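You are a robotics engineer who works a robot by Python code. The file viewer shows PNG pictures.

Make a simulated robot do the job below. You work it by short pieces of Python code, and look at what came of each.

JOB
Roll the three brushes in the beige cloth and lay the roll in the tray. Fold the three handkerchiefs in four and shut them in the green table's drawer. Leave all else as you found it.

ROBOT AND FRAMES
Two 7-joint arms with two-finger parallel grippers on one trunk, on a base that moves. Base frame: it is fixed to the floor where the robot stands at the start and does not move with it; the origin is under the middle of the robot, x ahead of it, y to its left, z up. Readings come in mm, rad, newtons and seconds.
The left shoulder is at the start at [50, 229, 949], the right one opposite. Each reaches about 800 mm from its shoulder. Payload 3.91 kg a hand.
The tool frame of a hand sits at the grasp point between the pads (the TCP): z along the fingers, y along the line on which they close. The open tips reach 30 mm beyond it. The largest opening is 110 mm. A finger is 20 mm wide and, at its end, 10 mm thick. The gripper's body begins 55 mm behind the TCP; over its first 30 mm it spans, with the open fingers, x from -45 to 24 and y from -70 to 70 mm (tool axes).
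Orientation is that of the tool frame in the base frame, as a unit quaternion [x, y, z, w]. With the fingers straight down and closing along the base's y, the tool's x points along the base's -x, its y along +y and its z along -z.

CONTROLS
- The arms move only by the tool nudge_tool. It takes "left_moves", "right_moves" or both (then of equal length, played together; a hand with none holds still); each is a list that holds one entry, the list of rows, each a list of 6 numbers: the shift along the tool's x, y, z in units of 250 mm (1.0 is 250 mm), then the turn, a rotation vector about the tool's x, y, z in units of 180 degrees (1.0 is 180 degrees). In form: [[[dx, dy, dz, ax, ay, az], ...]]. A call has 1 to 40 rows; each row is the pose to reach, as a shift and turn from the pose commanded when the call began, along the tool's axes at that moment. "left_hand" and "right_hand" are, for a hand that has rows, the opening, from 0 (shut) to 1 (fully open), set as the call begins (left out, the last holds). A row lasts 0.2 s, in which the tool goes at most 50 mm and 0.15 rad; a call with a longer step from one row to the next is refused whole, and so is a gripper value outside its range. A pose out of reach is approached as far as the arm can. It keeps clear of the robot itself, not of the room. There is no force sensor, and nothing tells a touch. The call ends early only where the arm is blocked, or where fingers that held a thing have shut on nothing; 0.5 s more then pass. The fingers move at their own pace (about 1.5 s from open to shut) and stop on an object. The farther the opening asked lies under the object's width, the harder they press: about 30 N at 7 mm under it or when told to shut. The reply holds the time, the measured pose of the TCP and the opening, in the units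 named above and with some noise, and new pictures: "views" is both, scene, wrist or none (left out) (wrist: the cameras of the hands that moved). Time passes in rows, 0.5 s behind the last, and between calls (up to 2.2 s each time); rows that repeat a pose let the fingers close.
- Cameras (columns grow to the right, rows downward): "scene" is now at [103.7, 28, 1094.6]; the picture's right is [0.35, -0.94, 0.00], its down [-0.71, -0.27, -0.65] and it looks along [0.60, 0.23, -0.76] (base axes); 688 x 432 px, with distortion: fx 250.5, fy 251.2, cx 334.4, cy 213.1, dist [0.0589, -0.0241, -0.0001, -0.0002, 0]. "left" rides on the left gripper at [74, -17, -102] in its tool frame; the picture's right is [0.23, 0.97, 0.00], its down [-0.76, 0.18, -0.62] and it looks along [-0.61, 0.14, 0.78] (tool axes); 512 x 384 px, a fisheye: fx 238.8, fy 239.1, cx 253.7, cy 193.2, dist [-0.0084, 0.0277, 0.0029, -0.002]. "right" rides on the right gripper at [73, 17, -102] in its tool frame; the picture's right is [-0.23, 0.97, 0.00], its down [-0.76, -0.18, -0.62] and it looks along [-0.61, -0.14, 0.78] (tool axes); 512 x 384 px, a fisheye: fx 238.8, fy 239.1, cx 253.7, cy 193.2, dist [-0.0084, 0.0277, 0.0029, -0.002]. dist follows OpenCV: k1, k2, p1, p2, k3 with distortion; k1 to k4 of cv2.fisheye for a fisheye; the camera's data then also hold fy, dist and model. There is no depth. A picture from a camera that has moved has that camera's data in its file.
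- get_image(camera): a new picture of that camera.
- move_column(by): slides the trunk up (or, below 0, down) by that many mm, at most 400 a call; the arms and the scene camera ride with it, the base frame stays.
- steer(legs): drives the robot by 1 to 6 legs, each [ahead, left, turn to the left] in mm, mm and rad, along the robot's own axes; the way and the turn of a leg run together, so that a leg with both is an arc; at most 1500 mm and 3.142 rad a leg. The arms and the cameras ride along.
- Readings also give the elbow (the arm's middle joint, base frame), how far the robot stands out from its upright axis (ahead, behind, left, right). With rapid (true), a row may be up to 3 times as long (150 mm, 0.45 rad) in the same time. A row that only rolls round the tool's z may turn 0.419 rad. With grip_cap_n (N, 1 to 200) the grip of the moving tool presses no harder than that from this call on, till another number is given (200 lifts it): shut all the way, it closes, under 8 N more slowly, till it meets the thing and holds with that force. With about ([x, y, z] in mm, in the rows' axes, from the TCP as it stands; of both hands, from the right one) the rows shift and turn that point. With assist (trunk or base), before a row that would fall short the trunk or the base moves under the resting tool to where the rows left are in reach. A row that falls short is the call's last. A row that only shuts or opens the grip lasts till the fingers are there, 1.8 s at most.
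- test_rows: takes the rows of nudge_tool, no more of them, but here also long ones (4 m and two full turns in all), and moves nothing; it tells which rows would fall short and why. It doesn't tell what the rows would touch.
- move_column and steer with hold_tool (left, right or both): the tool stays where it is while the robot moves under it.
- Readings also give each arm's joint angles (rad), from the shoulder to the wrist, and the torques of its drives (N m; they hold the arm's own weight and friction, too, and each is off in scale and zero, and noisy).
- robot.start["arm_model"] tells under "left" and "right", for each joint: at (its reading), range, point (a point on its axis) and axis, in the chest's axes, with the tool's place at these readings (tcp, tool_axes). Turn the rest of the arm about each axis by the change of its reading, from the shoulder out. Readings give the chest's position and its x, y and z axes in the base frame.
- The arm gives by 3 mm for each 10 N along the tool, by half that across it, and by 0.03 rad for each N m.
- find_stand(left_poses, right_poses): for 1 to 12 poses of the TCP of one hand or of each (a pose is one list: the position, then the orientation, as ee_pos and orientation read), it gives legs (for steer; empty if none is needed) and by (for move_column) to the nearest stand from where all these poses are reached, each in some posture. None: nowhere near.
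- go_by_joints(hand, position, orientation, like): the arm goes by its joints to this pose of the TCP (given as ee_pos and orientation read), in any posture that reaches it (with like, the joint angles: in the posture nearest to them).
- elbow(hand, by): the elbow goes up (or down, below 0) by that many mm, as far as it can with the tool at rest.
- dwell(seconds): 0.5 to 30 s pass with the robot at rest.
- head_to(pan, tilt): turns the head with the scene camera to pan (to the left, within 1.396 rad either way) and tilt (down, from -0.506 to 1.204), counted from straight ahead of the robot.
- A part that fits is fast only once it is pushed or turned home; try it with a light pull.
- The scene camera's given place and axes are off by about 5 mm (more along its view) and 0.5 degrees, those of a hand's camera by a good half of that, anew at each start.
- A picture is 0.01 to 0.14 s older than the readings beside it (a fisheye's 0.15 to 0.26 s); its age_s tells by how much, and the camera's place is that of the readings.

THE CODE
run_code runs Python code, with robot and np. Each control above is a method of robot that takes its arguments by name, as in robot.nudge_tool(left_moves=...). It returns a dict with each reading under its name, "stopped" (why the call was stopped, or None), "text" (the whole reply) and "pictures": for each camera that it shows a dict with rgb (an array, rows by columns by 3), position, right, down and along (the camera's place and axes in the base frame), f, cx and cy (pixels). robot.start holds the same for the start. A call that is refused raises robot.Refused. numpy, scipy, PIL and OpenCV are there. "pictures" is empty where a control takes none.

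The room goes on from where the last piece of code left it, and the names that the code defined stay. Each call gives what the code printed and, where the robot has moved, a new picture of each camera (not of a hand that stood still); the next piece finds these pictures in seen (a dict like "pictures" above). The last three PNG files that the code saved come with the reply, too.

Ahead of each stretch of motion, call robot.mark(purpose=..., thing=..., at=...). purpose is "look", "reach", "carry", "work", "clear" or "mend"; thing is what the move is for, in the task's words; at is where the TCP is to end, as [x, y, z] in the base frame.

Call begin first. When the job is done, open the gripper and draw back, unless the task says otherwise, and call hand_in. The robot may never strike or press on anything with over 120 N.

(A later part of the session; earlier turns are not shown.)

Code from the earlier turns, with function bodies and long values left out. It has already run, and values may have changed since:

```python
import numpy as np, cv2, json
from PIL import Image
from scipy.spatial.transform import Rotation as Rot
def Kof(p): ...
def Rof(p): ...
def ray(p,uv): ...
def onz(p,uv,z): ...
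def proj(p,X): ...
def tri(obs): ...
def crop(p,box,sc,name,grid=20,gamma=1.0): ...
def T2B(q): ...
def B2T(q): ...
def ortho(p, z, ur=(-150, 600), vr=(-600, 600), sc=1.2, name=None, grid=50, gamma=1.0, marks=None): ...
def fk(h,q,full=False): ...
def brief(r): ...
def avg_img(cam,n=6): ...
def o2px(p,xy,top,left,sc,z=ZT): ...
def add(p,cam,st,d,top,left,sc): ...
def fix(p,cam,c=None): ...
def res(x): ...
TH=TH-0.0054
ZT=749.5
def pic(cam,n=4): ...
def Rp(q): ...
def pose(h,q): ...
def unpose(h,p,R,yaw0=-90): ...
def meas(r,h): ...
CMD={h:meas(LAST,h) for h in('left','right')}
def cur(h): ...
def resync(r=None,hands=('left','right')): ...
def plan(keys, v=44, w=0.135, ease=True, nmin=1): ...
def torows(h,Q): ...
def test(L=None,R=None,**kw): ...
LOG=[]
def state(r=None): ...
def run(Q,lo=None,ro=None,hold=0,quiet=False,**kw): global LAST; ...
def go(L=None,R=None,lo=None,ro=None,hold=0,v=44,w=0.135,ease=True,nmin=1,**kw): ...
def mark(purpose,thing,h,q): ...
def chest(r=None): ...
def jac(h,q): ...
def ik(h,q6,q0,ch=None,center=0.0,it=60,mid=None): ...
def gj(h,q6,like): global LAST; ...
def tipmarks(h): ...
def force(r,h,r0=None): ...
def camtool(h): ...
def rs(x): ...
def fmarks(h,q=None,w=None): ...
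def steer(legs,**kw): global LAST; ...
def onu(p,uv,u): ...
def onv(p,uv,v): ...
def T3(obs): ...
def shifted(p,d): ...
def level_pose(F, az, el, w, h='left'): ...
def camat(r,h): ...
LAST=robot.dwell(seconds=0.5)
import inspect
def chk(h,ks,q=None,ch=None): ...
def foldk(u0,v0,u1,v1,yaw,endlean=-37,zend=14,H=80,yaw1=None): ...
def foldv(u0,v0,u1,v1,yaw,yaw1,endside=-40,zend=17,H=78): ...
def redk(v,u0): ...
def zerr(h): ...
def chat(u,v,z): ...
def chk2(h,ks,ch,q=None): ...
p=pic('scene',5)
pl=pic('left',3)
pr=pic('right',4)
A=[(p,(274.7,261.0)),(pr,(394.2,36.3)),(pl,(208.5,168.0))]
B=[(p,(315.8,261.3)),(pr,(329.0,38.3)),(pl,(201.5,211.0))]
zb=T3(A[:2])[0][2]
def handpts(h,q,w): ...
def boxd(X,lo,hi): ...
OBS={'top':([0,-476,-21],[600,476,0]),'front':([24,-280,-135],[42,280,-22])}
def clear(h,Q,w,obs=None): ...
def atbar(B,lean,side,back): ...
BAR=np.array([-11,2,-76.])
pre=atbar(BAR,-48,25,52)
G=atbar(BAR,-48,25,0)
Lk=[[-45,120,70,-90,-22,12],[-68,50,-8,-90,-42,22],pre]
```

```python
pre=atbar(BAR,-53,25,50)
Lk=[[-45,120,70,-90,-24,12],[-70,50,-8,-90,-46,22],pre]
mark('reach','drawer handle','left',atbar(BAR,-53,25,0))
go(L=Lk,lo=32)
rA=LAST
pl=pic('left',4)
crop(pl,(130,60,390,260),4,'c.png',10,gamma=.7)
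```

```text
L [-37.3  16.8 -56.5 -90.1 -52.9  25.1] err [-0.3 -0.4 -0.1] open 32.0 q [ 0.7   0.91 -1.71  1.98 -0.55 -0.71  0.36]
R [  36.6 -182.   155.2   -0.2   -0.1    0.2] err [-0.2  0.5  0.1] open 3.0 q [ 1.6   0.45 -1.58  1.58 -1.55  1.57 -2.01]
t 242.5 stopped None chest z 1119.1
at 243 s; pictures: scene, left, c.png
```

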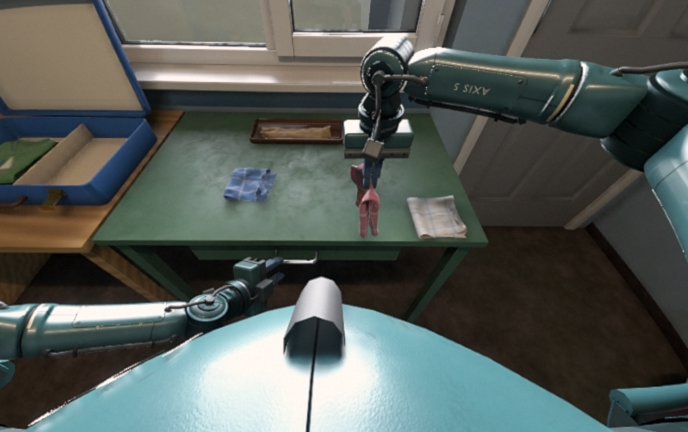

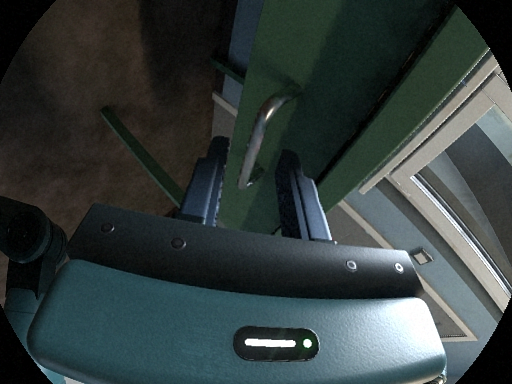

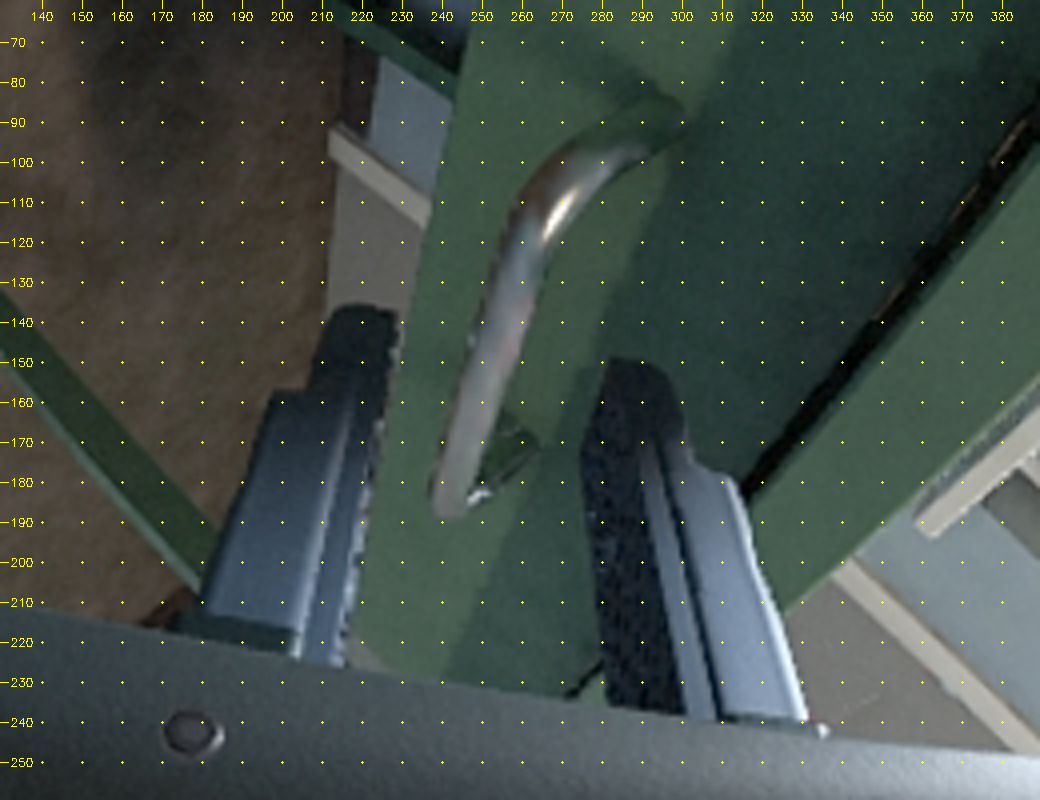

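```python
for uv in [(259.5,123),(252,150),(243.5,180)]:
    print(uv,[ (onu(pl,uv,u)).round(1).tolist() for u in(-18,-11,-4)])
print(T3([(p,(274.7,261.0)),(pr,(394.2,36.3)),(pl,(264,106))]), T3([(p,(315.8,261.3)),(pr,(329.0,38.3)),(pl,(241,186))]))
print('feet',T3([(p,(275.5,249.5)),(pl,(296,91))]),T3([(p,(315,249.7)),(pl,(259,169))]))
for uv in [(378,98),(345,142),(320,180)]: print('panel top',onu(pl,uv,24).round())
for uv in [(245,80),(232,130)]: print('panel bottom',onu(pl,uv,24).round())
for X in [(-11,46,-76),(-11,2,-76),(-11,-55,-76)]: print(proj(pl,T2B(np.array(X)+[0,0,ZT])).round(1))
print(B2T(pl['position'])-[0,0,ZT])
```

```text
(259.5, 123) [[-18.0, 23.6, -71.7], [-11.0, 15.5, -75.5], [-4.0, 7.3, -79.2]]
(252, 150) [[-18.0, -6.5, -70.3], [-11.0, -16.8, -73.9], [-4.0, -27.0, -77.6]]
(243.5, 180) [[-18.0, -52.6, -68.4], [-11.0, -66.1, -71.9], [-4.0, -79.6, -75.4]]
(array([-13.2,  44. , -70.9]), [3.4, 6.7, 7.1]) (array([-15.4, -62. , -68.7]), [2.8, 4.9, 3.8])
feet (array([ 12.5,  45.4, -65.6]), [4.8, 4.8]) (array([ 10.8, -58.5, -66.3]), [4.8, 4.8])
panel top [ 24.  69. -23.]
panel top [ 24.  23. -22.]
panel top [ 24. -30. -17.]
panel bottom [  24.    8. -122.]
panel bottom [  24.  -64. -124.]
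[269.9  90.9]
[255.  134.2]
[242.4 171.7]
[-117.491  139.447  -18.159]
at 243 s; pictures: none, as the robot has not moved
```

```python
BAR=np.array([-13,0,-73.5])
G=atbar(BAR,-53,25,2)
go(L=[G],lo=24,v=20)
print(force(LAST,'left',rA).round(1))
go(L=[G],lo=0,ease=False,grip_cap_n=35)
rB=LAST
pl=pic('left',3)
crop(pl,(130,60,390,260),4,'c.png',10,gamma=.7)
```

```text
L [ -4.2  -5.  -79.7 -90.1 -52.9  25.1] err [0.1 0.1 0.4] open 23.8 q [ 0.71  0.78 -1.69  1.81 -0.51 -0.66  0.36]
R [  36.5 -181.9  155.2   -0.2   -0.1    0.2] err [-0.3  0.6  0.1] open 3.0 q [ 1.6   0.45 -1.58  1.58 -1.55  1.57 -2.01]
t 243.8 stopped None chest z 1119.1
[-3.9  3.3  4.2]
L [ -4.   -5.1 -79.7 -90.1 -52.9  25.1] err [0.3 0.  0.4] open 9.9 q [ 0.71  0.78 -1.69  1.81 -0.51 -0.66  0.36]
R [  36.6 -182.   155.1   -0.2   -0.1    0.2] err [-0.2  0.5  0. ] open 3.0 q [ 1.6   0.45 -1.58  1.58 -1.55  1.57 -2.01]
t 244.3 stopped None chest z 1119.1
at 244 s; pictures: scene, left, c.png
```

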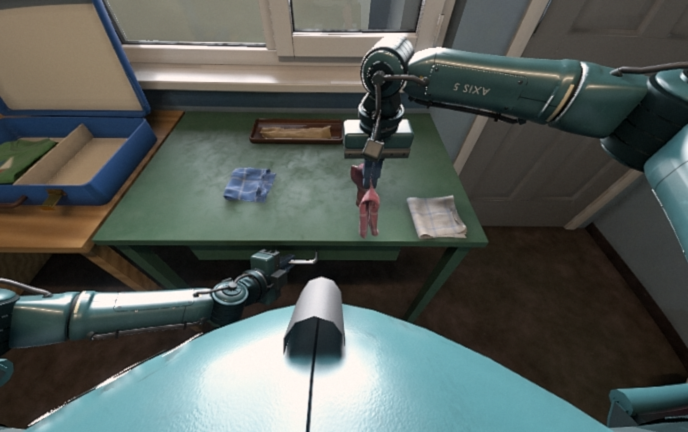

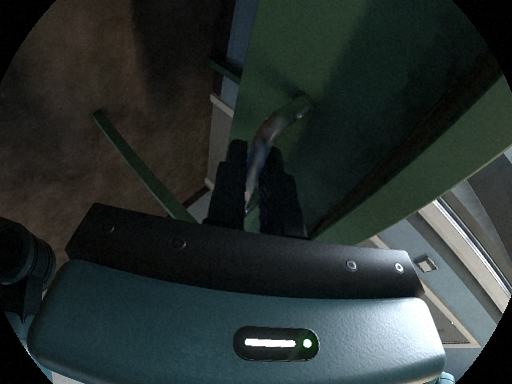

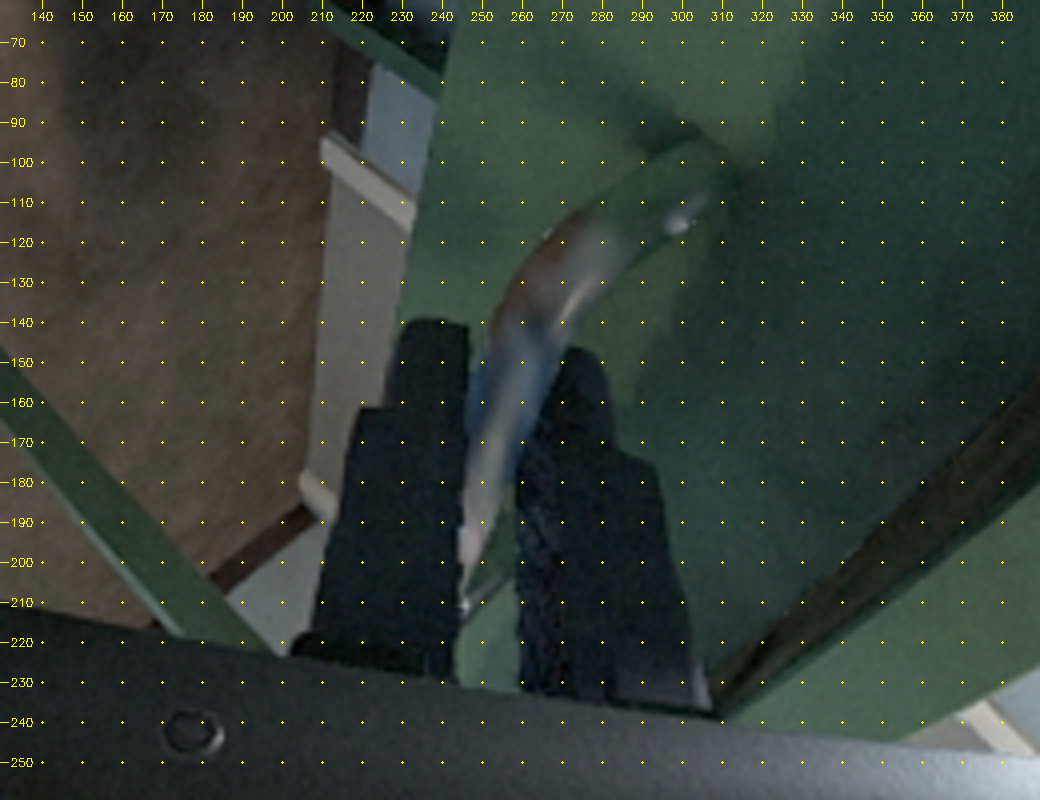

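```python
def pullq(s,lean): return atbar(BAR+[-s,0.012*s,0],lean,25,2)
mark('work','drawer','left',pullq(190,-33))
go(L=[pullq(50,-49)],v=16)
print(force(LAST,'left',rB).round(1))
```

```text
L [-45.4  -4.1 -79.5 -90.  -50.   24.6] err [9.3 0.4 1.1] open 9.6 q [ 0.68  0.82 -1.73  1.92 -0.5  -0.75  0.35]
R [  37.2 -181.8  154.4   -0.2    0.     0.2] err [ 0.4  0.7 -0.7] open 3.0 q [ 1.6   0.45 -1.58  1.58 -1.55  1.57 -2.01]
t 245.8 stopped None chest z 1120.1
[20.3 -4.2 -3.6]
at 246 s; pictures: scene, left
```

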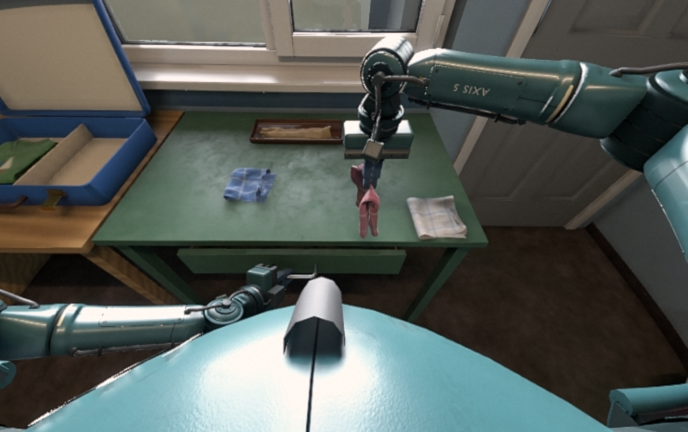

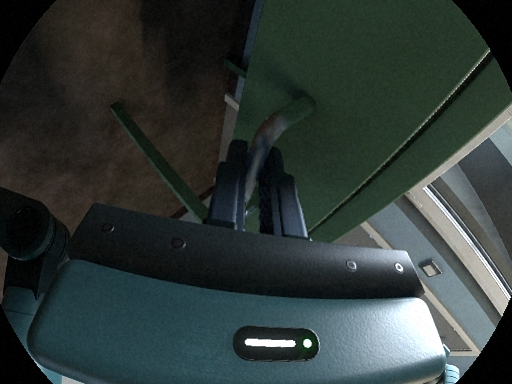

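```python
Lk=[pullq(130,-41),pullq(203,-34)]
test(L=Lk)
go(L=Lk,v=24)
print(force(LAST,'left',rB).round(1))
p=pic('scene',4); pr=pic('right',3)
crop(p,(110,220,480,380),3,'c.png',10,gamma=.7)
```

```text
5 rows: left hand would fall short: row 4, 5 (row 4: the arm would meet the robot's body; short by 17.0 mm and 0.035 rad; no clear posture reaches the last pose from here; it does with the base -71.0 mm ahead and 71.0 to the left; it does with the tool turned by [-0.052, 0.489, -0.192] rad about the base axes; with assist the robot looks for a place from which the rows are in reach)
L [-166.6   -1.1  -79.8  -90.1  -38.6   24.2] err [43.3  1.5  2.8] open 9.9 q [ 0.57  0.92 -1.83  2.19 -0.45 -0.91  0.3 ]
R [  37.  -181.8  154.7   -0.2    0.     0.2] err [ 0.2  0.7 -0.4] open 3.0 q [ 1.6   0.45 -1.58  1.58 -1.55  1.57 -2.01]
t 247.3 stopped None chest z 1119.3
[24.8 -3.  -0.8]
at 247 s; pictures: scene, left, c.png
```

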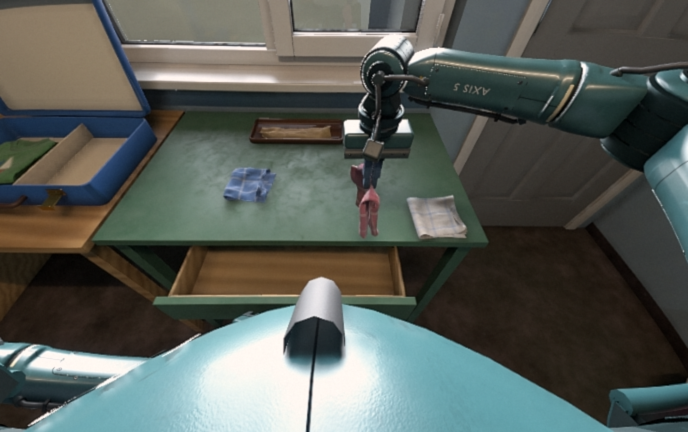

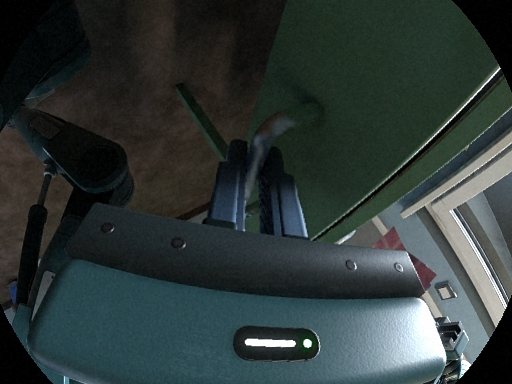

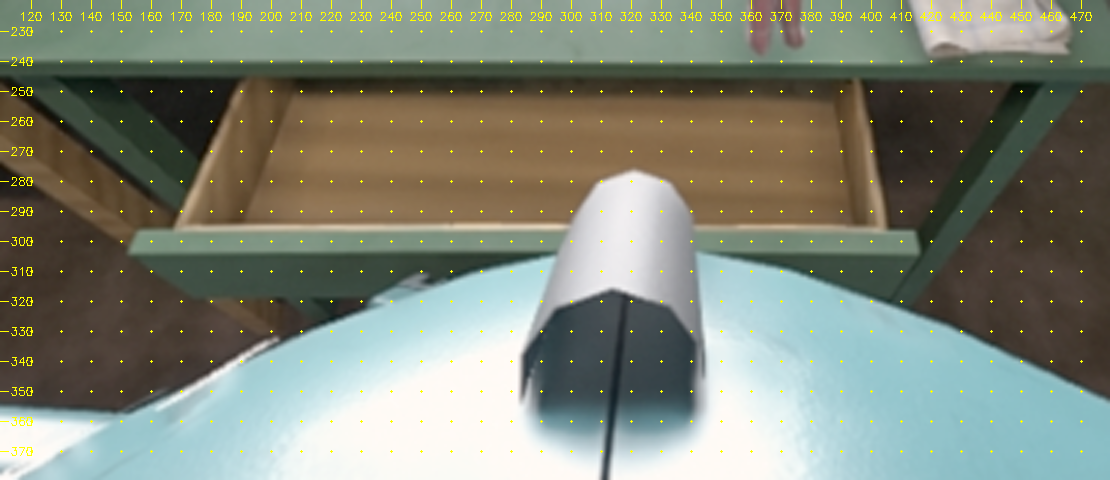

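```python
print(LAST['text'])
for nm,uv,z in [('panel top outer L',(152.5,303.5),-24),('panel top inner L',(156,296.5),-24),('panel top inner R',(415,296.5),-24),('outer R',(416,304),-24),('box front top L',(171,294.5),-40),('box R',(402,294.5),-40),('side L top',(191,247),-40),('side R top',(394,247),-40),('floor L',(192,293),-118),('floor L far',(207,252),-118),('floor R',(394,293),-118),('floor R far',(387,253),-118)]:
    print(nm,(B2T(onz(p,uv,ZT+z))-[0,0,ZT]).round())
Image.fromarray(pr['rgb']).resize((1024,768),Image.BICUBIC).save('c2.png')
```

```text
t: 247.3
left_ee_pos: [267.4, 61.4, 689.4]
left_orientation: [0.578, 0.723, 0.156, 0.346]
left_opening: 9.9
left_joint angles: [0.571, 0.915, -1.831, 2.189, -0.447, -0.911, 0.305]
left_joint torques: [-2.99, 2.07, -4.67, 6.98, 1.7, 2.12, 0.13]
left_elbow: [39.1, 352.0, 944.9]
left hand out of reach, approached as far as the arm can: row 7 (row 7: the arm would meet the robot's body; short by 24.0 mm and 0.035 rad)
right_ee_pos: [543.3, -37.6, 935.9]
right_orientation: [-0.184, 0.983, -0.002, 0.0]
right_opening: 3.0
right_joint angles: [1.597, 0.449, -1.583, 1.581, -1.55, 1.571, -2.007]
right_joint torques: [10.8, -0.08, 9.61, 0.09, 0.06, 0.06, -0.14]
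right_elbow: [502.1, -334.9, 1127.0]
left joints allow a turn about the tool's z of: [0.0, 0.0]
trunk travel left (down, up): [-339.0, 164.0]
robot x, y, heading: [63.2, -136.3, 0.37]
stands out: [530.0, 300.0, 530.0, 400.0]
chest position: [62.3, -136.0, 1119.3]
chest axes: [[0.9315, 0.3637, -0.0008], [-0.3637, 0.9315, 0.0001], [0.0007, 0.0002, 1.0]]
head pan, tilt: [0.002, 0.869]
panel top outer L [-136.  274.  -24.]
panel top inner L [-121.  274.  -24.]
panel top inner R [-128. -282.  -24.]
outer R [-144. -281.  -24.]
box front top L [-111.  255.  -40.]
box R [-117. -259.  -40.]
side L top [ 11. 255. -40.]
side R top [   7. -262.  -40.]
floor L [ -76.  255. -118.]
floor L far [  43.  255. -118.]
floor R [ -82. -261. -118.]
floor R far [  35. -261. -118.]
at 247 s; pictures: c2.png
```

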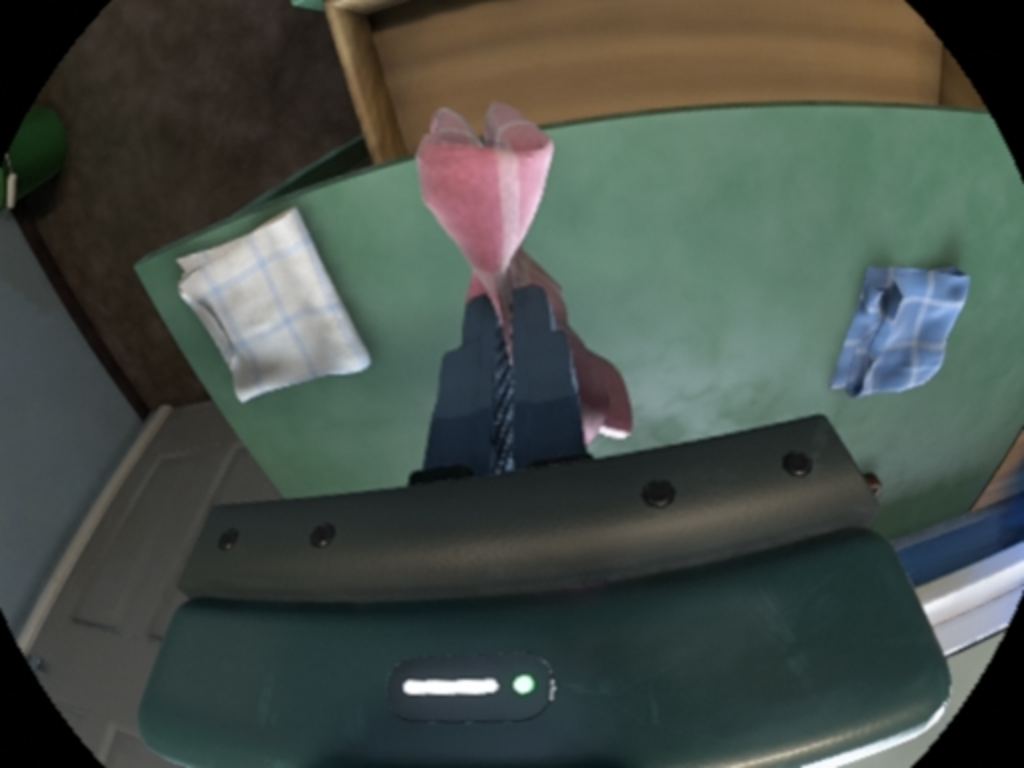

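```python
print(robot.test_rows(left_moves=[[[0,0,0,0,0,0]]])['text'])
m=unpose('left',*meas(LAST,'left'),-90); print(m.round(1))
# what row 7 was
CMDs=CMD['left']; CMD['left']=pose('left',pullq(50,-49)); Q=plan({'left':Lk},24)['left']; CMD['left']=CMDs; print(Q.round(1))
for d in (3,6,10,20):
    CMD['left']=meas(LAST,'left'); k=m+[-d,0,0,0,0,0]
    print(d,robot.test_rows(left_moves=[torows('left',[k])])['text'][:110])
for lean,side in[(-18,25),(-20,35),(-25,42),(-14,35)]:
    ks=[atbar(BAR+[-185,2.2,0],(lean-38)/2-0,(side+25)/2,2),atbar(BAR+[-212,2.6,0],lean,side,2)]
    print(lean,side,end=' '); test(L=ks,v=12,w=.06); chk('left',ks[-1:])
```

```text
every row is in reach
[-166.6   -1.1  -79.8  -90.1  -38.6   24.2]
[[ -62.7   -4.4  -80.7  -90.   -48.2   25. ]
 [ -84.6   -4.1  -81.1  -90.   -46.    25. ]
 [-108.4   -3.8  -81.4  -90.   -43.7   25. ]
 [-132.3   -3.6  -81.7  -90.   -41.3   25. ]
 [-156.1   -3.3  -81.9  -90.   -39.1   25. ]
 [-180.    -3.   -82.2  -90.   -36.8   25. ]
 [-201.9   -2.7  -82.4  -90.   -34.7   25. ]
 [-209.9   -2.6  -82.5  -90.   -34.    25. ]]
3 every row is in reach
6 left hand would fall short: row 1 (row 1: the arm would meet the robot's body; short by 6.0 mm and 0.0 rad; th
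10 left hand would fall short: row 1 (row 1: the arm would meet the robot's body; short by 10.0 mm and 0.0 rad; t
20 left hand would fall short: row 1 (row 1: the arm would meet the robot's body; short by 20.0 mm and 0.0 rad; n
-18 25 8 rows: left hand would fall short: row 4, 5, 6, 7, 8 (row 4: the arm would meet the robot's body; short by 7.0 mm and 0.052 rad; the last pose is in reach with the trunk moved by -50.0 mm; with assist the robot looks for a place from which the rows are in reach)
l [-221, -2, -83, -90, -18, 25] [ 0.69  0.94 -1.89  2.28  0.03 -0.86  0.2 ] 0.0 0.0 [-275.  371.  963.] margin 0.23
-20 35 8 rows: left hand would fall short: row 2, 3, 4, 5, 6, 7, 8 (row 2: the arm would meet the robot's body; short by 6.0 mm and 0.052 rad; the last pose is in reach with the trunk moved by -50.0 mm; with assist the robot looks for a place from which the rows are in reach)
l [-221, -4, -82, -90, -20, 35] [ 0.68  1.03 -1.91  2.22 -0.14 -0.57  0.28] 0.0 0.0 [-290.  386.  977.] margin 0.29
-25 42 9 rows: left hand would fall short: row 3, 4, 5, 6, 7, 8, 9 (row 3: the arm would meet the robot's body; short by 5.0 mm and 0.052 rad; the last pose is in reach with the trunk moved by -100.0 mm; with assist the robot looks for a place from which the rows are in reach)
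l [-221, -5, -81, -90, -25, 42] [ 0.57  1.07 -1.84  2.16 -0.45 -0.39  0.45] 0.0 0.0 [-311.  394.  977.] margin 0.35
-14 35 10 rows: left hand would fall short: row 6, 7, 8, 9, 10 (row 6: the arm would meet the robot's body; short by 5.0 mm and 0.052 rad; the last pose is in reach with the trunk moved by -50.0 mm; with assist the robot looks for a place from which the rows are in reach)
l [-222, -4, -83, -90, -14, 35] [ 0.78  1.01 -1.96  2.22  0.08 -0.53  0.21] 0.0 0.0 [-276.  385.  986.] margin 0.3
at 247 s; pictures: scene
```

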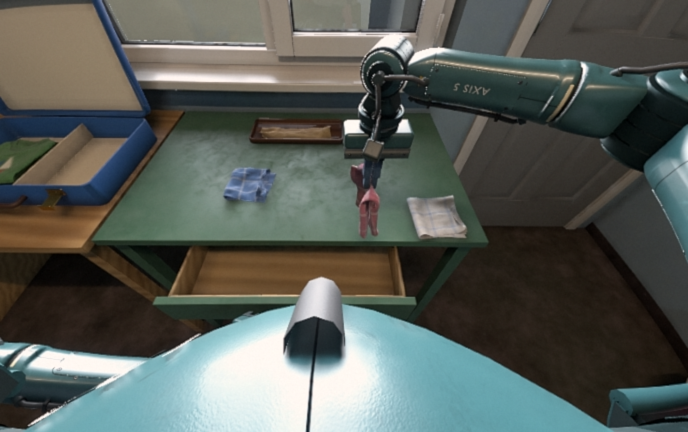

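```python
mark('work','drawer','left',atbar(BAR+[-215,2.6,0],-20,25,2))
r=robot.move_column(by=-60,hold_tool='both'); LAST=r; LOG.append(r); resync(r); state(); print(r['stands out'])
print(force(LAST,'left',rB).round(1))
for d in (3,10,20,40):
    k=cur('left')+[-d,0,0,0,0,0]
    print(d,robot.test_rows(left_moves=[torows('left',[k])])['text'][:110])
for lean,side in[(-30,25),(-20,25),(-14,25)]:
    ks=[atbar(BAR+[-210,2.6,0],lean,side,2)]
    print(lean,side,end=' '); test(L=ks,v=12,w=.06); chk('left',ks[-1:])
```

```text
L [-168.1    0.   -79.5  -90.1  -38.6   24.5] err [0. 0. 0.] open 9.6 q [ 0.66  0.99 -1.83  2.4  -0.32 -1.01  0.21]
R [  36.8 -181.4  155.4   -0.2    0.     0.2] err [0. 0. 0.] open 3.0 q [ 1.7   0.44 -1.53  1.56 -1.46  1.67 -2.02]
t 249.0 stopped None chest z 1058.8
[530.0, 300.0, 540.0, 400.0]
[23.1  3.7  5.8]
3 every row is in reach
10 every row is in reach
20 every row is in reach
40 left hand would fall short: row 1 (row 1: the arm would meet the robot's body; short by 18.0 mm and 0.0 rad; n
-30 25 6 rows: every row is in reach
l [-217, -2, -82, -90, -30, 25] [ 0.63  1.   -1.87  2.47 -0.24 -1.05  0.2 ] 0.0 0.0 [-293.  382.  907.] margin 0.04
-20 25 7 rows: every row is in reach
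l [-219, -2, -83, -90, -20, 25] [ 0.75  1.01 -1.85  2.47  0.1  -1.    0.15] 0.0 0.0 [-276.  383.  921.] margin 0.04
-14 25 9 rows: every row is in reach
l [-220, -2, -84, -90, -14, 25] [ 0.82  1.   -1.84  2.46  0.3  -0.96  0.11] 0.0 0.0 [-266.  382.  930.] margin 0.05
at 249 s; pictures: scene
```

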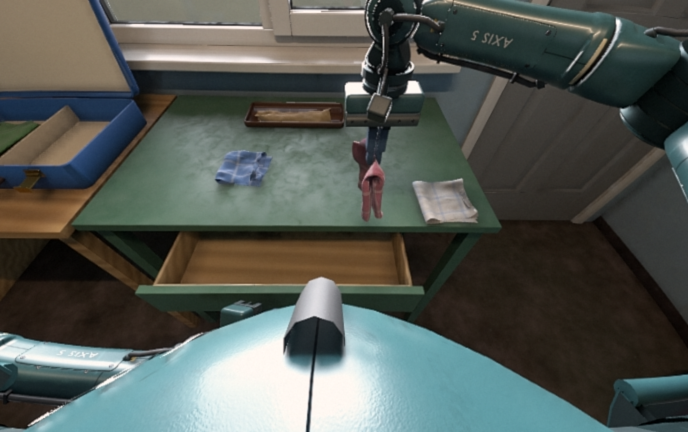

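```python
q=cur('left')-np.array([10.5,0.5,1.5,0,-1.1,-0.4]); CMD['left']=pose('left',q); print(cur('left').round(1))
ks=[atbar(BAR+[-219,3.5,0],-20,25,2)]
test(L=ks,v=14,w=.07)
t=robot.test_rows(left_moves=[torows('left',plan({'left':ks},14,.07)['left'])])['text']
if t.startswith('every'):
    go(L=ks,v=14,w=.07)
    print(force(LAST,'left',rB).round(1)); print([l for l in LAST['text'].split('\n') if 'reach' in l])
p=pic('scene',4)
crop(p,(90,210,480,380),3,'c.png',10,gamma=.7)
```

```text
[-178.6   -0.5  -81.   -90.1  -37.5   24.9]
6 rows: every row is in reach
L [-216.5    1.2  -80.9  -90.6  -21.4   24.2] err [11.7  2.8  2.8] open 9.9 q [ 0.73  1.01 -1.84  2.48  0.07 -1.02  0.14]
R [  36.7 -181.3  154.3   -0.2    0.     0.2] err [-0.1  0.2 -1.1] open 3.0 q [ 1.69  0.44 -1.53  1.56 -1.46  1.67 -2.01]
t 250.5 stopped None chest z 1058.8
[25.4  7.5  6.6]
[]
at 251 s; pictures: scene, left, c.png
```

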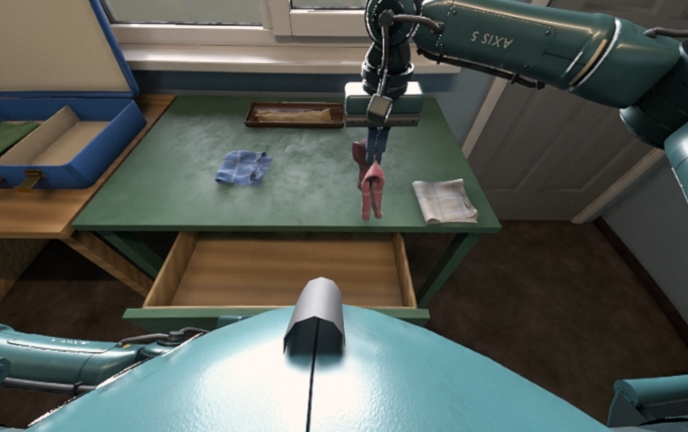

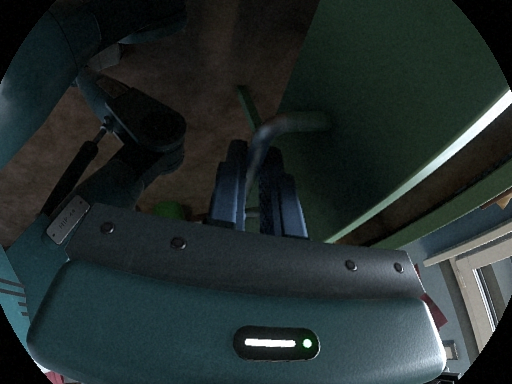

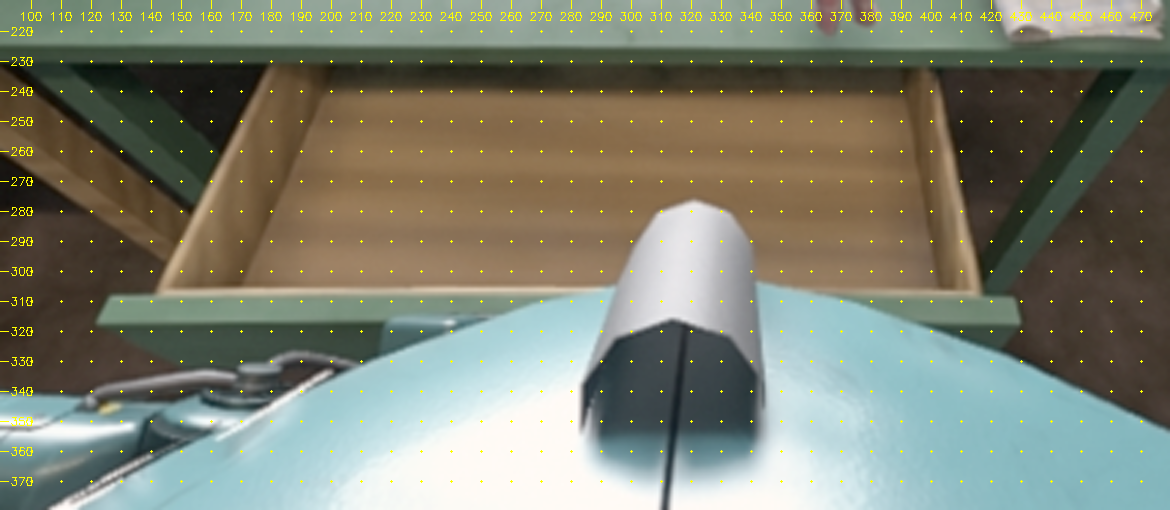

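```python
pr=pic('right',4)
crop(pr,(420,0,512,80),9,'c.png',10,gamma=.7)
crop(pr,(130,0,240,100),8,'c2.png',10,gamma=.7)
crop(p,(120,220,220,325),8,'c3.png',10,gamma=.7)
```

```text
at 251 s; pictures: c.png, c2.png, c3.png
```

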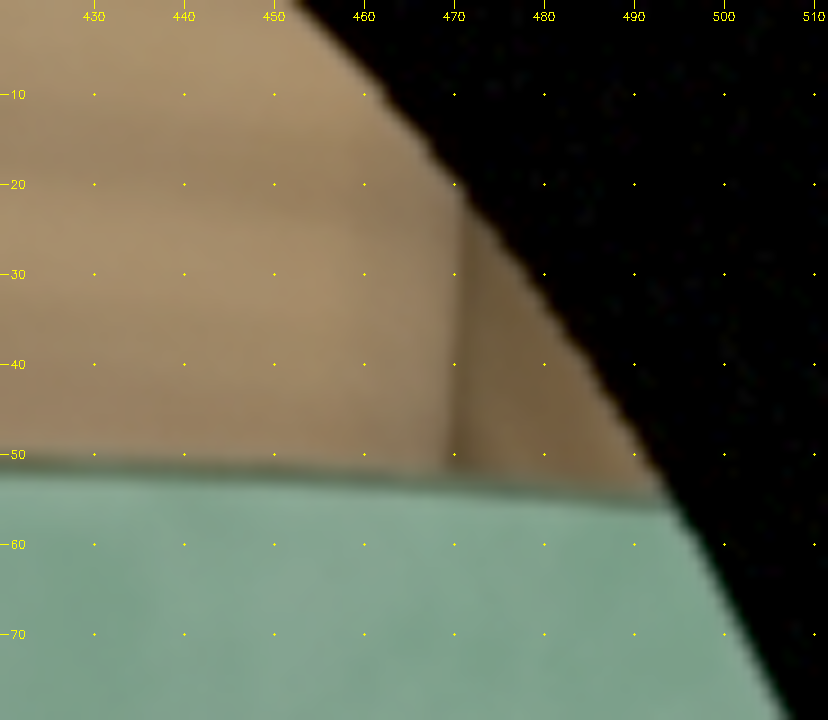

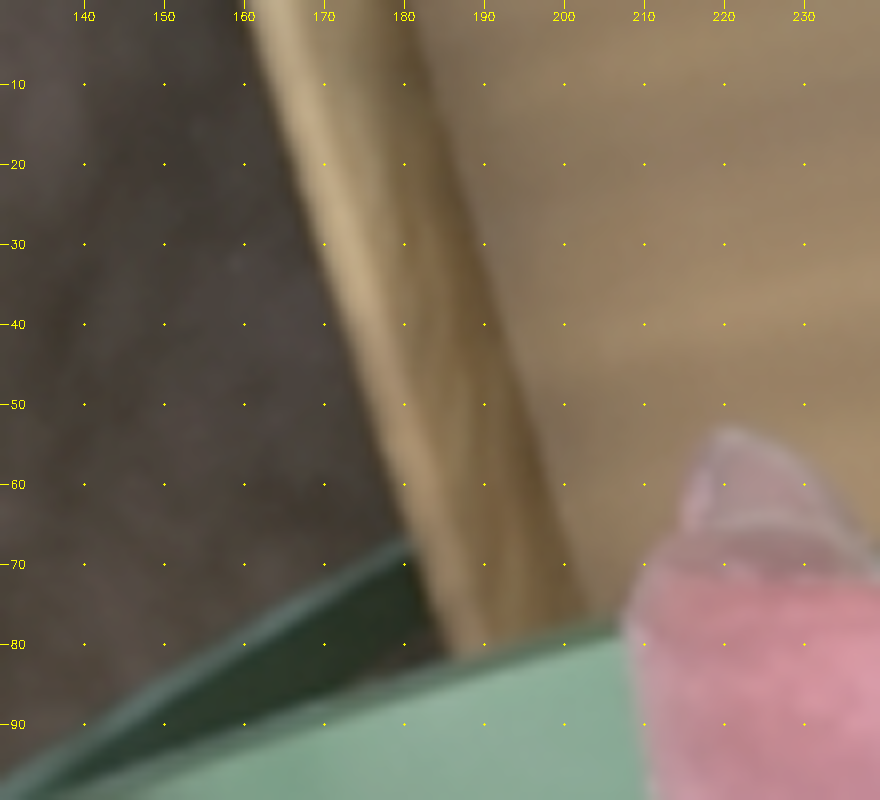

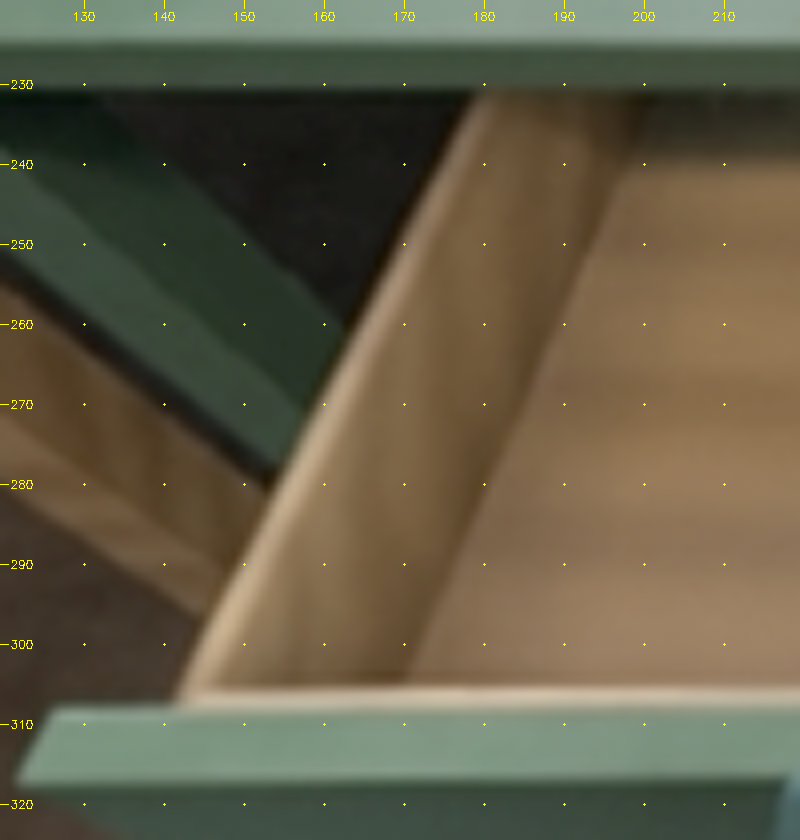

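```python
def tz(c,uv,z): return (B2T(onz(c,uv,ZT+z))-[0,0,ZT]).round(1)
for z in(-100,-110,-120,-130):
    print(z,'L scene',tz(p,(180,280),z)[:2],tz(p,(193,250),z)[:2],'L right',tz(pr,(470,38),z)[:2],'| R scene',tz(p,(400,295),z)[:2],'R right',tz(pr,(192.5,40),z)[:2])
for z in(-25,-32,-40):
    print(z,'top L',tz(p,(146,305.3),z)[:2],tz(p,(181,232),z)[:2],'top R',tz(p,(413,305.5),z)[:2],tz(pr,(178,40),z)[:2],'front mid',tz(p,(260,305),z)[:2],'panel',tz(p,(126.5,308),z)[:2],tz(p,(122,317.5),z)[:2])
print('table edge',tz(p,(150,225),0),tz(p,(300,225.5),0),tz(p,(450,226.3),0),tz(pr,(460,53.5),0),tz(pr,(200,81),0))
print(B2T(p['position'])-[0,0,ZT],B2T(pr['position'])-[0,0,ZT])
```

```text
-100 L scene [-77.5 248.4] [  2.  247.3] L right [ -4.1 241.7] | R scene [-118.4 -254.1] R right [ -51.8 -259.6]
-110 L scene [-72.8 254.7] [  8.2 253.6] L right [ -3.2 252.1] | R scene [-114.4 -256.9] R right [ -52.2 -262.1]
-120 L scene [-68.1 261. ] [ 14.3 259.9] L right [ -2.3 262.6] | R scene [-110.4 -259.6] R right [ -52.6 -264.5]
-130 L scene [-63.4 267.4] [ 20.5 266.3] L right [ -1.5 273. ] | R scene [-106.5 -262.4] R right [ -52.9 -267. ]
-25 top L [-161.6  243.1] [  3.9 243.1] top R [-168.1 -254.4] [ -55.5 -259.1] front mid [-165.3   33.9] panel [-165.9  275.8] [-182.6  275. ]
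-32 top L [-159.   248.2] [  8.9 248.2] top R [-165.6 -256.6] [ -55.9 -261.2] front mid [-162.8   35.9] panel [-163.4  281.3] [-180.4  280.5]
-40 top L [-156.1  253.9] [ 14.6 254. ] top R [-162.8 -259.1] [ -56.4 -263.6] front mid [-159.9   38.2] panel [-160.5  287.6] [-177.8  286.8]
table edge [  5.5 298.3   0. ] [  1.7 -30.    0. ] [  -1.9 -365.6    0. ] [ 10.3 118.4   0. ] [   3.  -241.8    0. ]
[-338.18  -102.699  453.153] [ -37.577 -164.201  288.655]
at 251 s; pictures: none, as the robot has not moved
```

```python
OBS={'top':([2,-476,-21],[600,476,0]),'panel':([-187,-283,-125],[-157,278,-23]),'wl':([-165,250,-120],[300,264,-33]),'wr':([-165,-272,-120],[300,-258,-33]),
     'floor':([-165,-260,-125],[300,252,-110]),'bar':([-226,-55,-78.5],[-216,52,-68.5]),'postl':([-226,46,-78.5],[-187,56,-68.5])}
CMDs=CMD['left']
K0=np.array([-217.5,0.5,-81.5,-90.3,-21,24.4]); CMD['left']=pose('left',K0)
Lk=[[-225,12,-58,-90,-13,29],[-228,40,-15,-90,-2,32],[-175,105,28,-80,5,25],[-10,160,70,-45,0,10],[183,176,34,0,0,5]]
Q=plan({'left':Lk})['left']; Qf=plan({'left':Lk},v=8,w=.03)['left']; clear('left',Qf,24)
chk('left',Lk)
CMD['left']=CMDs
print(robot.test_rows(left_moves=[torows('left',[K0]+list(Q))])['text'])
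Rk=[[-79,-238,110,0,0,0],[-79,-238,-8,0,0,0],[-79,-215,-22,0,0,4],[-79,-185,-42,0,0,11],[-79,-155,-70,0,0,19],[-79,-128,-95,0,0,25],[-79,-85,-88,0,0,25],[-79,-70,20,0,0,10]]
clear('right',plan({'right':Rk},v=10)['right'],16); test(R=Rk); chk('right',Rk);
```

```text
{'fing/top': 30, 'fing/panel': 9, 'fing/floor': 44, 'fing/bar': 5, 'fing/postl': 25, 'body/panel': 21, 'body/bar': 51, 'body/postl': 50, 'cam/panel': 49}
l [-225, 12, -58, -90, -13, 29] [ 0.87  1.15 -1.84  2.51  0.39 -0.83  0.03] 7.1 0.016 [-290.  407.  961.] margin 0.0
l [-228, 40, -15, -90, -2, 32] [ 1.12  1.34 -1.84  2.51  1.05 -0.74 -0.34] 18.6 0.042 [-319.  429. 1015.] margin 0.0
l [-175, 105, 28, -80, 5, 25] [ 1.35  1.42 -1.7   2.39  1.64 -1.06 -0.5 ] 0.0 0.0 [-331.  435. 1041.] margin 0.13
l [-10, 160, 70, -45, 0, 10] [ 1.54  1.09 -1.61  1.88  1.66 -1.39 -0.01] 0.0 0.0 [-235.  397. 1053.] margin 0.62
l [183, 176, 34, 0, 0, 5] [ 1.5   0.46 -1.64  0.71  1.69 -1.43  0.24] 0.0 0.0 [-111.  251. 1035.] margin 0.58
left hand would fall short: row 4, 5, 6 (row 4: joint 4 at its end (1 is at the shoulder); short by 31.0 mm and 0.122 rad; another posture of the arm reaches the last pose; with assist the robot looks for a place from which the rows are in reach)
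{'fing/wr': 22, 'fing/floor': 9, 'body/top': 33, 'body/panel': 50, 'cam/panel': 22, 'wrist/top': 41, 'wrist/panel': 57}
15 rows: every row is in reach
r [-79, -238, 110, 0, 0, 0] [ 1.63  0.77 -1.56  2.13 -1.51  1.59 -1.78] 0.0 0.0 [-161. -527. 1073.] margin 0.38
r [-79, -238, -8, 0, 0, 0] [ 1.41  0.75 -1.72  2.08 -1.8   1.4  -1.78] 0.0 0.0 [-160. -522. 1018.] margin 0.43
r [-79, -215, -22, 0, 0, 4] [ 1.4   0.61 -1.75  2.01 -1.83  1.45 -1.7 ] 0.0 0.0 [-137. -488. 1010.] margin 0.5
r [-79, -185, -42, 0, 0, 11] [ 1.38  0.41 -1.8   1.89 -1.85  1.54 -1.62] 0.0 0.0 [-112. -433.  998.] margin 0.47
r [-79, -155, -70, 0, 0, 19] [ 1.33  0.2  -1.85  1.69 -1.86  1.61 -1.58] 0.0 0.0 [-100. -369.  980.] margin 0.39
r [-79, -128, -95, 0, 0, 25] [ 1.28  0.02 -1.9   1.48 -1.86  1.66 -1.58] 0.0 0.0 [-102. -315.  962.] margin 0.35
r [-79, -85, -88, 0, 0, 25] [ 1.27 -0.11 -1.87  1.35 -1.83  1.69 -1.6 ] 0.0 0.0 [-107. -275.  961.] margin 0.29
r [-79, -70, 20, 0, 0, 10] [ 1.42  0.08 -1.64  1.67 -1.72  1.68 -1.54] 0.0 0.0 [ -90. -331. 1011.] margin 0.33
at 251 s; pictures: scene
```

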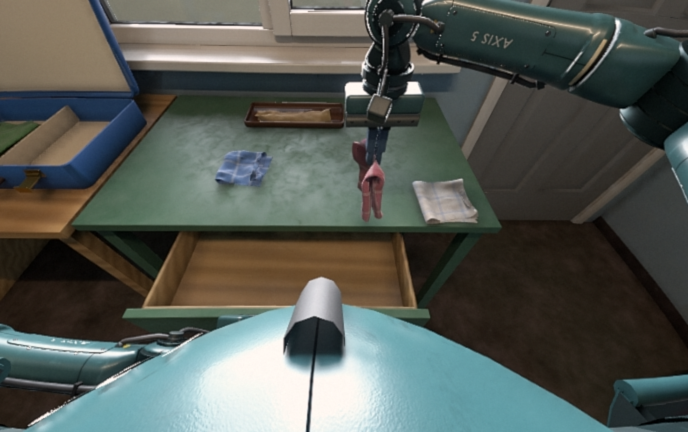

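```python
def clearv(h,Q,w):
    res={}
    for q in Q:
        for k,X in handpts(h,q,w).items():
            for o,(lo,hi) in OBS.items(): res[k,o]=min(res.get((k,o),1e9),boxd(X,lo,hi))
    return res
def qpath(h,Q):
    q=np.array(LAST[h+'_joint angles']); out=[]
    for k in Q:
        q,e,a,el=ik(h,k,q); out.append(np.r_[q,e])
    return np.array(out)
CMD['left']=pose('left',K0)
for Lk in ([[-224,12,-60,-90,-13,35],[-228,45,-25,-90,-4,45],[-215,100,10,-88,6,45],[-150,150,45,-75,8,30]],
           [[-223,10,-60,-90,-10,33],[-222,35,-22,-90,5,38],[-195,85,10,-88,12,36],[-130,140,45,-72,8,24]],
           [[-226,12,-60,-90,-15,38],[-236,60,-35,-90,-10,50],[-232,130,-5,-90,0,48],[-160,190,40,-75,6,30]]):
    Qf=plan({'left':Lk},v=8,w=.03)['left']; r_=clearv('left',Qf,24); print({f'{a}/{b}':round(v) for (a,b),v in r_.items() if v<25})
    qq=qpath('left',Qf); print(qq[:,3].max().round(3),qq[:,7].max().round(1))
    Q=plan({'left':Lk})['left']; CMD['left']=CMDs
    print(robot.test_rows(left_moves=[torows('left',[K0]+list(Q))])['text'][:130]); CMD['left']=pose('left',K0)
CMD['left']=CMDs
```

```text
{'fing/panel': 9, 'fing/bar': 5, 'fing/postl': 22, 'body/panel': 21}
2.488 0.0
every row is in reach
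{'fing/panel': 8, 'fing/bar': 5, 'fing/postl': 25, 'body/panel': 21}
2.488 0.0
every row is in reach
{'fing/panel': 9, 'fing/bar': 5, 'fing/postl': 16, 'body/panel': 21}
2.486 0.0
every row is in reach
at 251 s; pictures: scene
```

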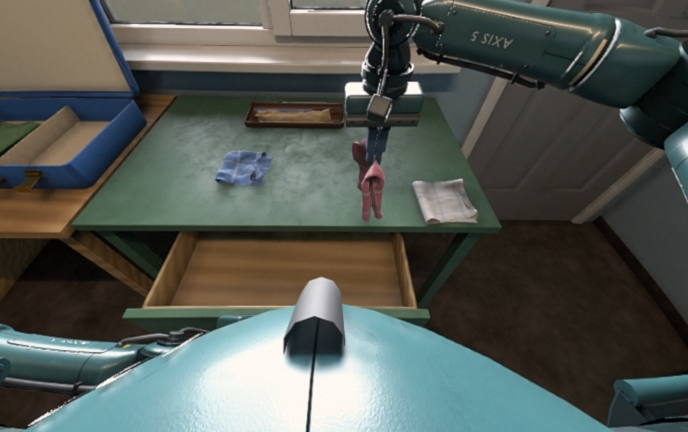

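```python
mark('clear','drawer handle','left',[-150,150,45,-75,8,30])
go(L=[K0],ease=False,quiet=True); print(zerr('left'),force(LAST,'left',rB).round(1))
go(L=[K0],lo=24,ease=False,quiet=True); print(zerr('left'),LAST['left_opening'])
resync(LAST,['left'])
Lk=[[-224,12,-60,-90,-13,35],[-228,45,-25,-90,-4,45],[-205,100,14,-86,7,42]]
go(L=Lk,v=24,w=.1,quiet=True)
Lk=[[-110,150,50,-66,8,26],[40,170,70,-32,2,12],[188,175,38,0,0,5]]
Rk=[[8,-196,152,0,0,0],[-38,-220,140,0,0,0],[-79,-236,105,0,0,0]]
mark('carry','red handkerchief','right',Rk[-1])
go(L=Lk,R=Rk,lo=38,v=40)
rA=LAST
pl=pic('left',3); p=pic('scene',3); pr=pic('right',3)
ortho(pl,ZT+8,ur=(100,290),vr=(40,240),sc=4,name='o1.png',grid=20,marks=fmarks('left'))
crop(p,(330,130,480,330),4.5,'c.png',10,gamma=.8)
```

```text
[0.7 0.7 0.5] [6.2 6.9 3.4]
[ 0.8 -2.9 -0.5] 23.8
L [188.4 175.1  37.   -0.1   0.2   5. ] err [ 0.4  0.1 -1. ] open 37.6 q [ 1.54  0.41 -1.8   0.63  1.84 -1.4   0.19]
R [ -79.5 -236.7  104.6   -0.2   -0.2    0.3] err [-0.5 -0.7 -0.4] open 3.0 q [ 1.61  0.76 -1.56  2.13 -1.53  1.59 -1.77]
t 257.5 stopped None chest z 1060.0
at 258 s; pictures: scene, right, left, o1.png, c.png
```

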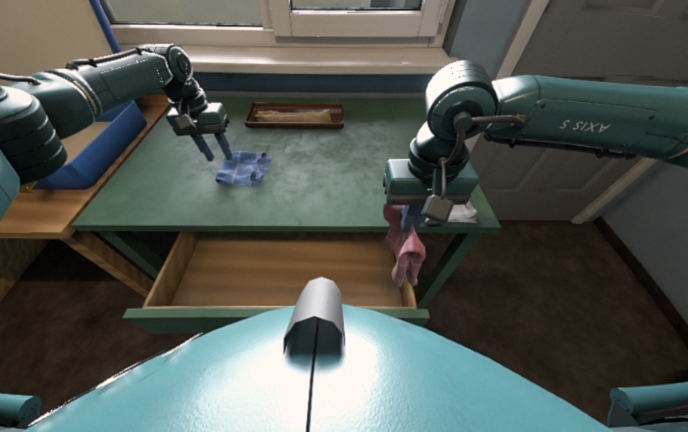

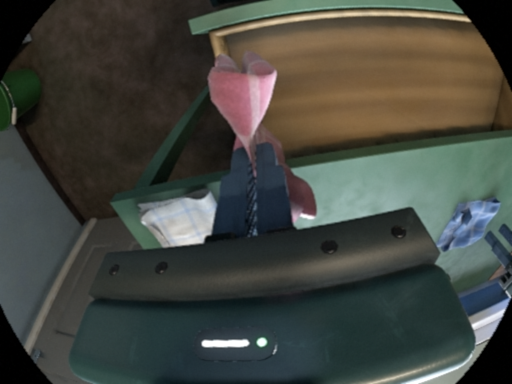

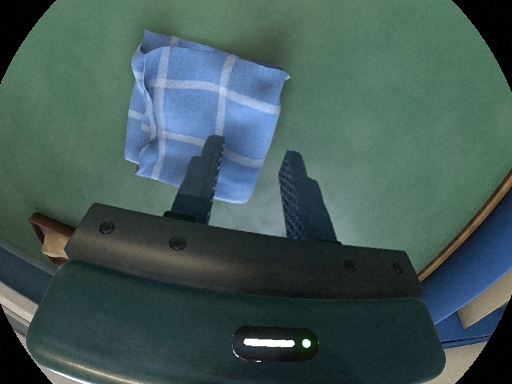

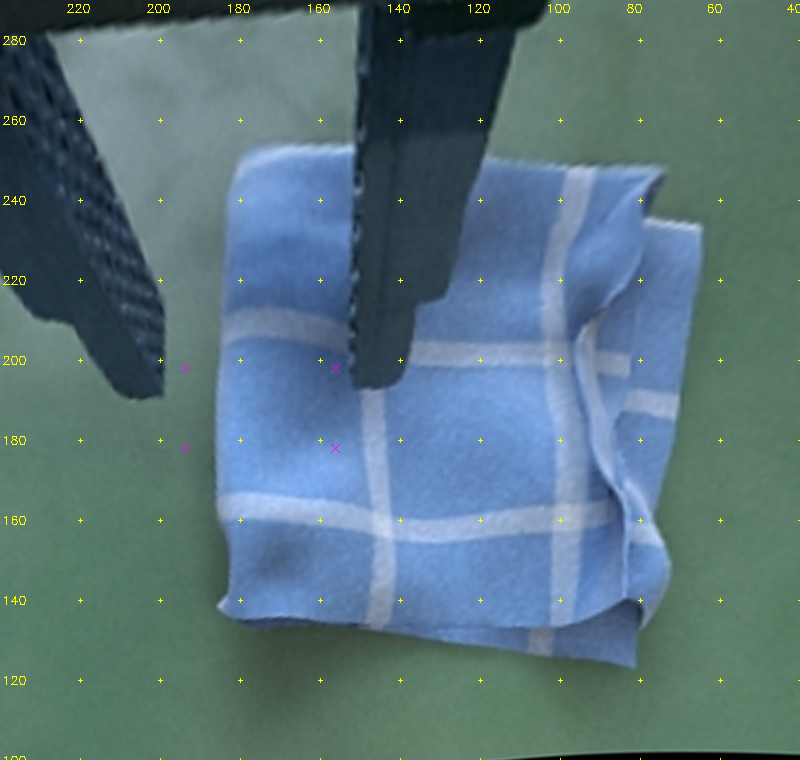

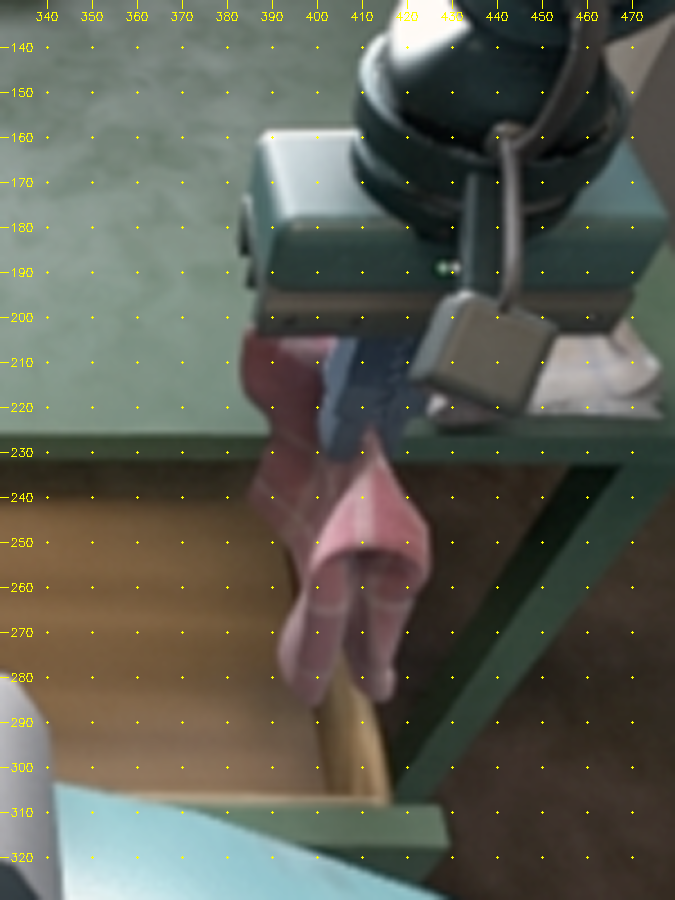

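```python
pr=pic('right',6); p=pic('scene',6)
crop(pr,(170,0,340,230),4.5,'c.png',10,gamma=.8)
print('near lower legs',T3([(p,(399.5,285)),(pr,(250,55))]),T3([(p,(414,284)),(pr,(223,56))]))
print('near top',T3([(p,(410,251)),(pr,(242,72))]))
print('far top',T3([(p,(384,203)),(pr,(314,215))]))
for z in(-35,):
    print('front wall inner top',tz(pr,(300,19),z),tz(pr,(400,16),z),'right wall',tz(pr,(222,37),z),'table edge',tz(pr,(350,157),0),tz(pr,(200,182),0))
for z in (-105,-112,-120): print(z,'floor front line',tz(pr,(300,25),z),'floor left',tz(pr,(499,90),z),'scene left',tz(p,(180,280),z))
```

```text
near lower legs (array([-132.2, -231.5,  -12.2]), [2.2, 2.2]) (array([-138.6, -254.7,    5.3]), [1.3, 1.3])
near top (array([-132.5, -228.4,  109.7]), [3.0, 3.0])
far top (array([ -16.9, -202.4,  100.6]), [3.0, 3.0])
front wall inner top [-158.1 -169.3  -35. ] [-153.7  -49.2  -35. ] right wall [-156.6 -254.7  -35. ] table edge [   4.3 -138.5    0. ] [  -0.9 -326.3    0. ]
-105 floor front line [-150.9 -158.1 -105. ] floor left [ -27.5  242.3 -105. ] scene left [ -74.7  252.3 -105. ]
-112 floor front line [-150.8 -156.9 -112. ] floor left [ -24.9  251.7 -112. ] scene left [ -71.4  256.7 -112. ]
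-120 floor front line [-150.7 -155.4 -120. ] floor left [ -22.   262.5 -120. ] scene left [ -67.6  261.8 -120. ]
at 258 s; pictures: c.png
```

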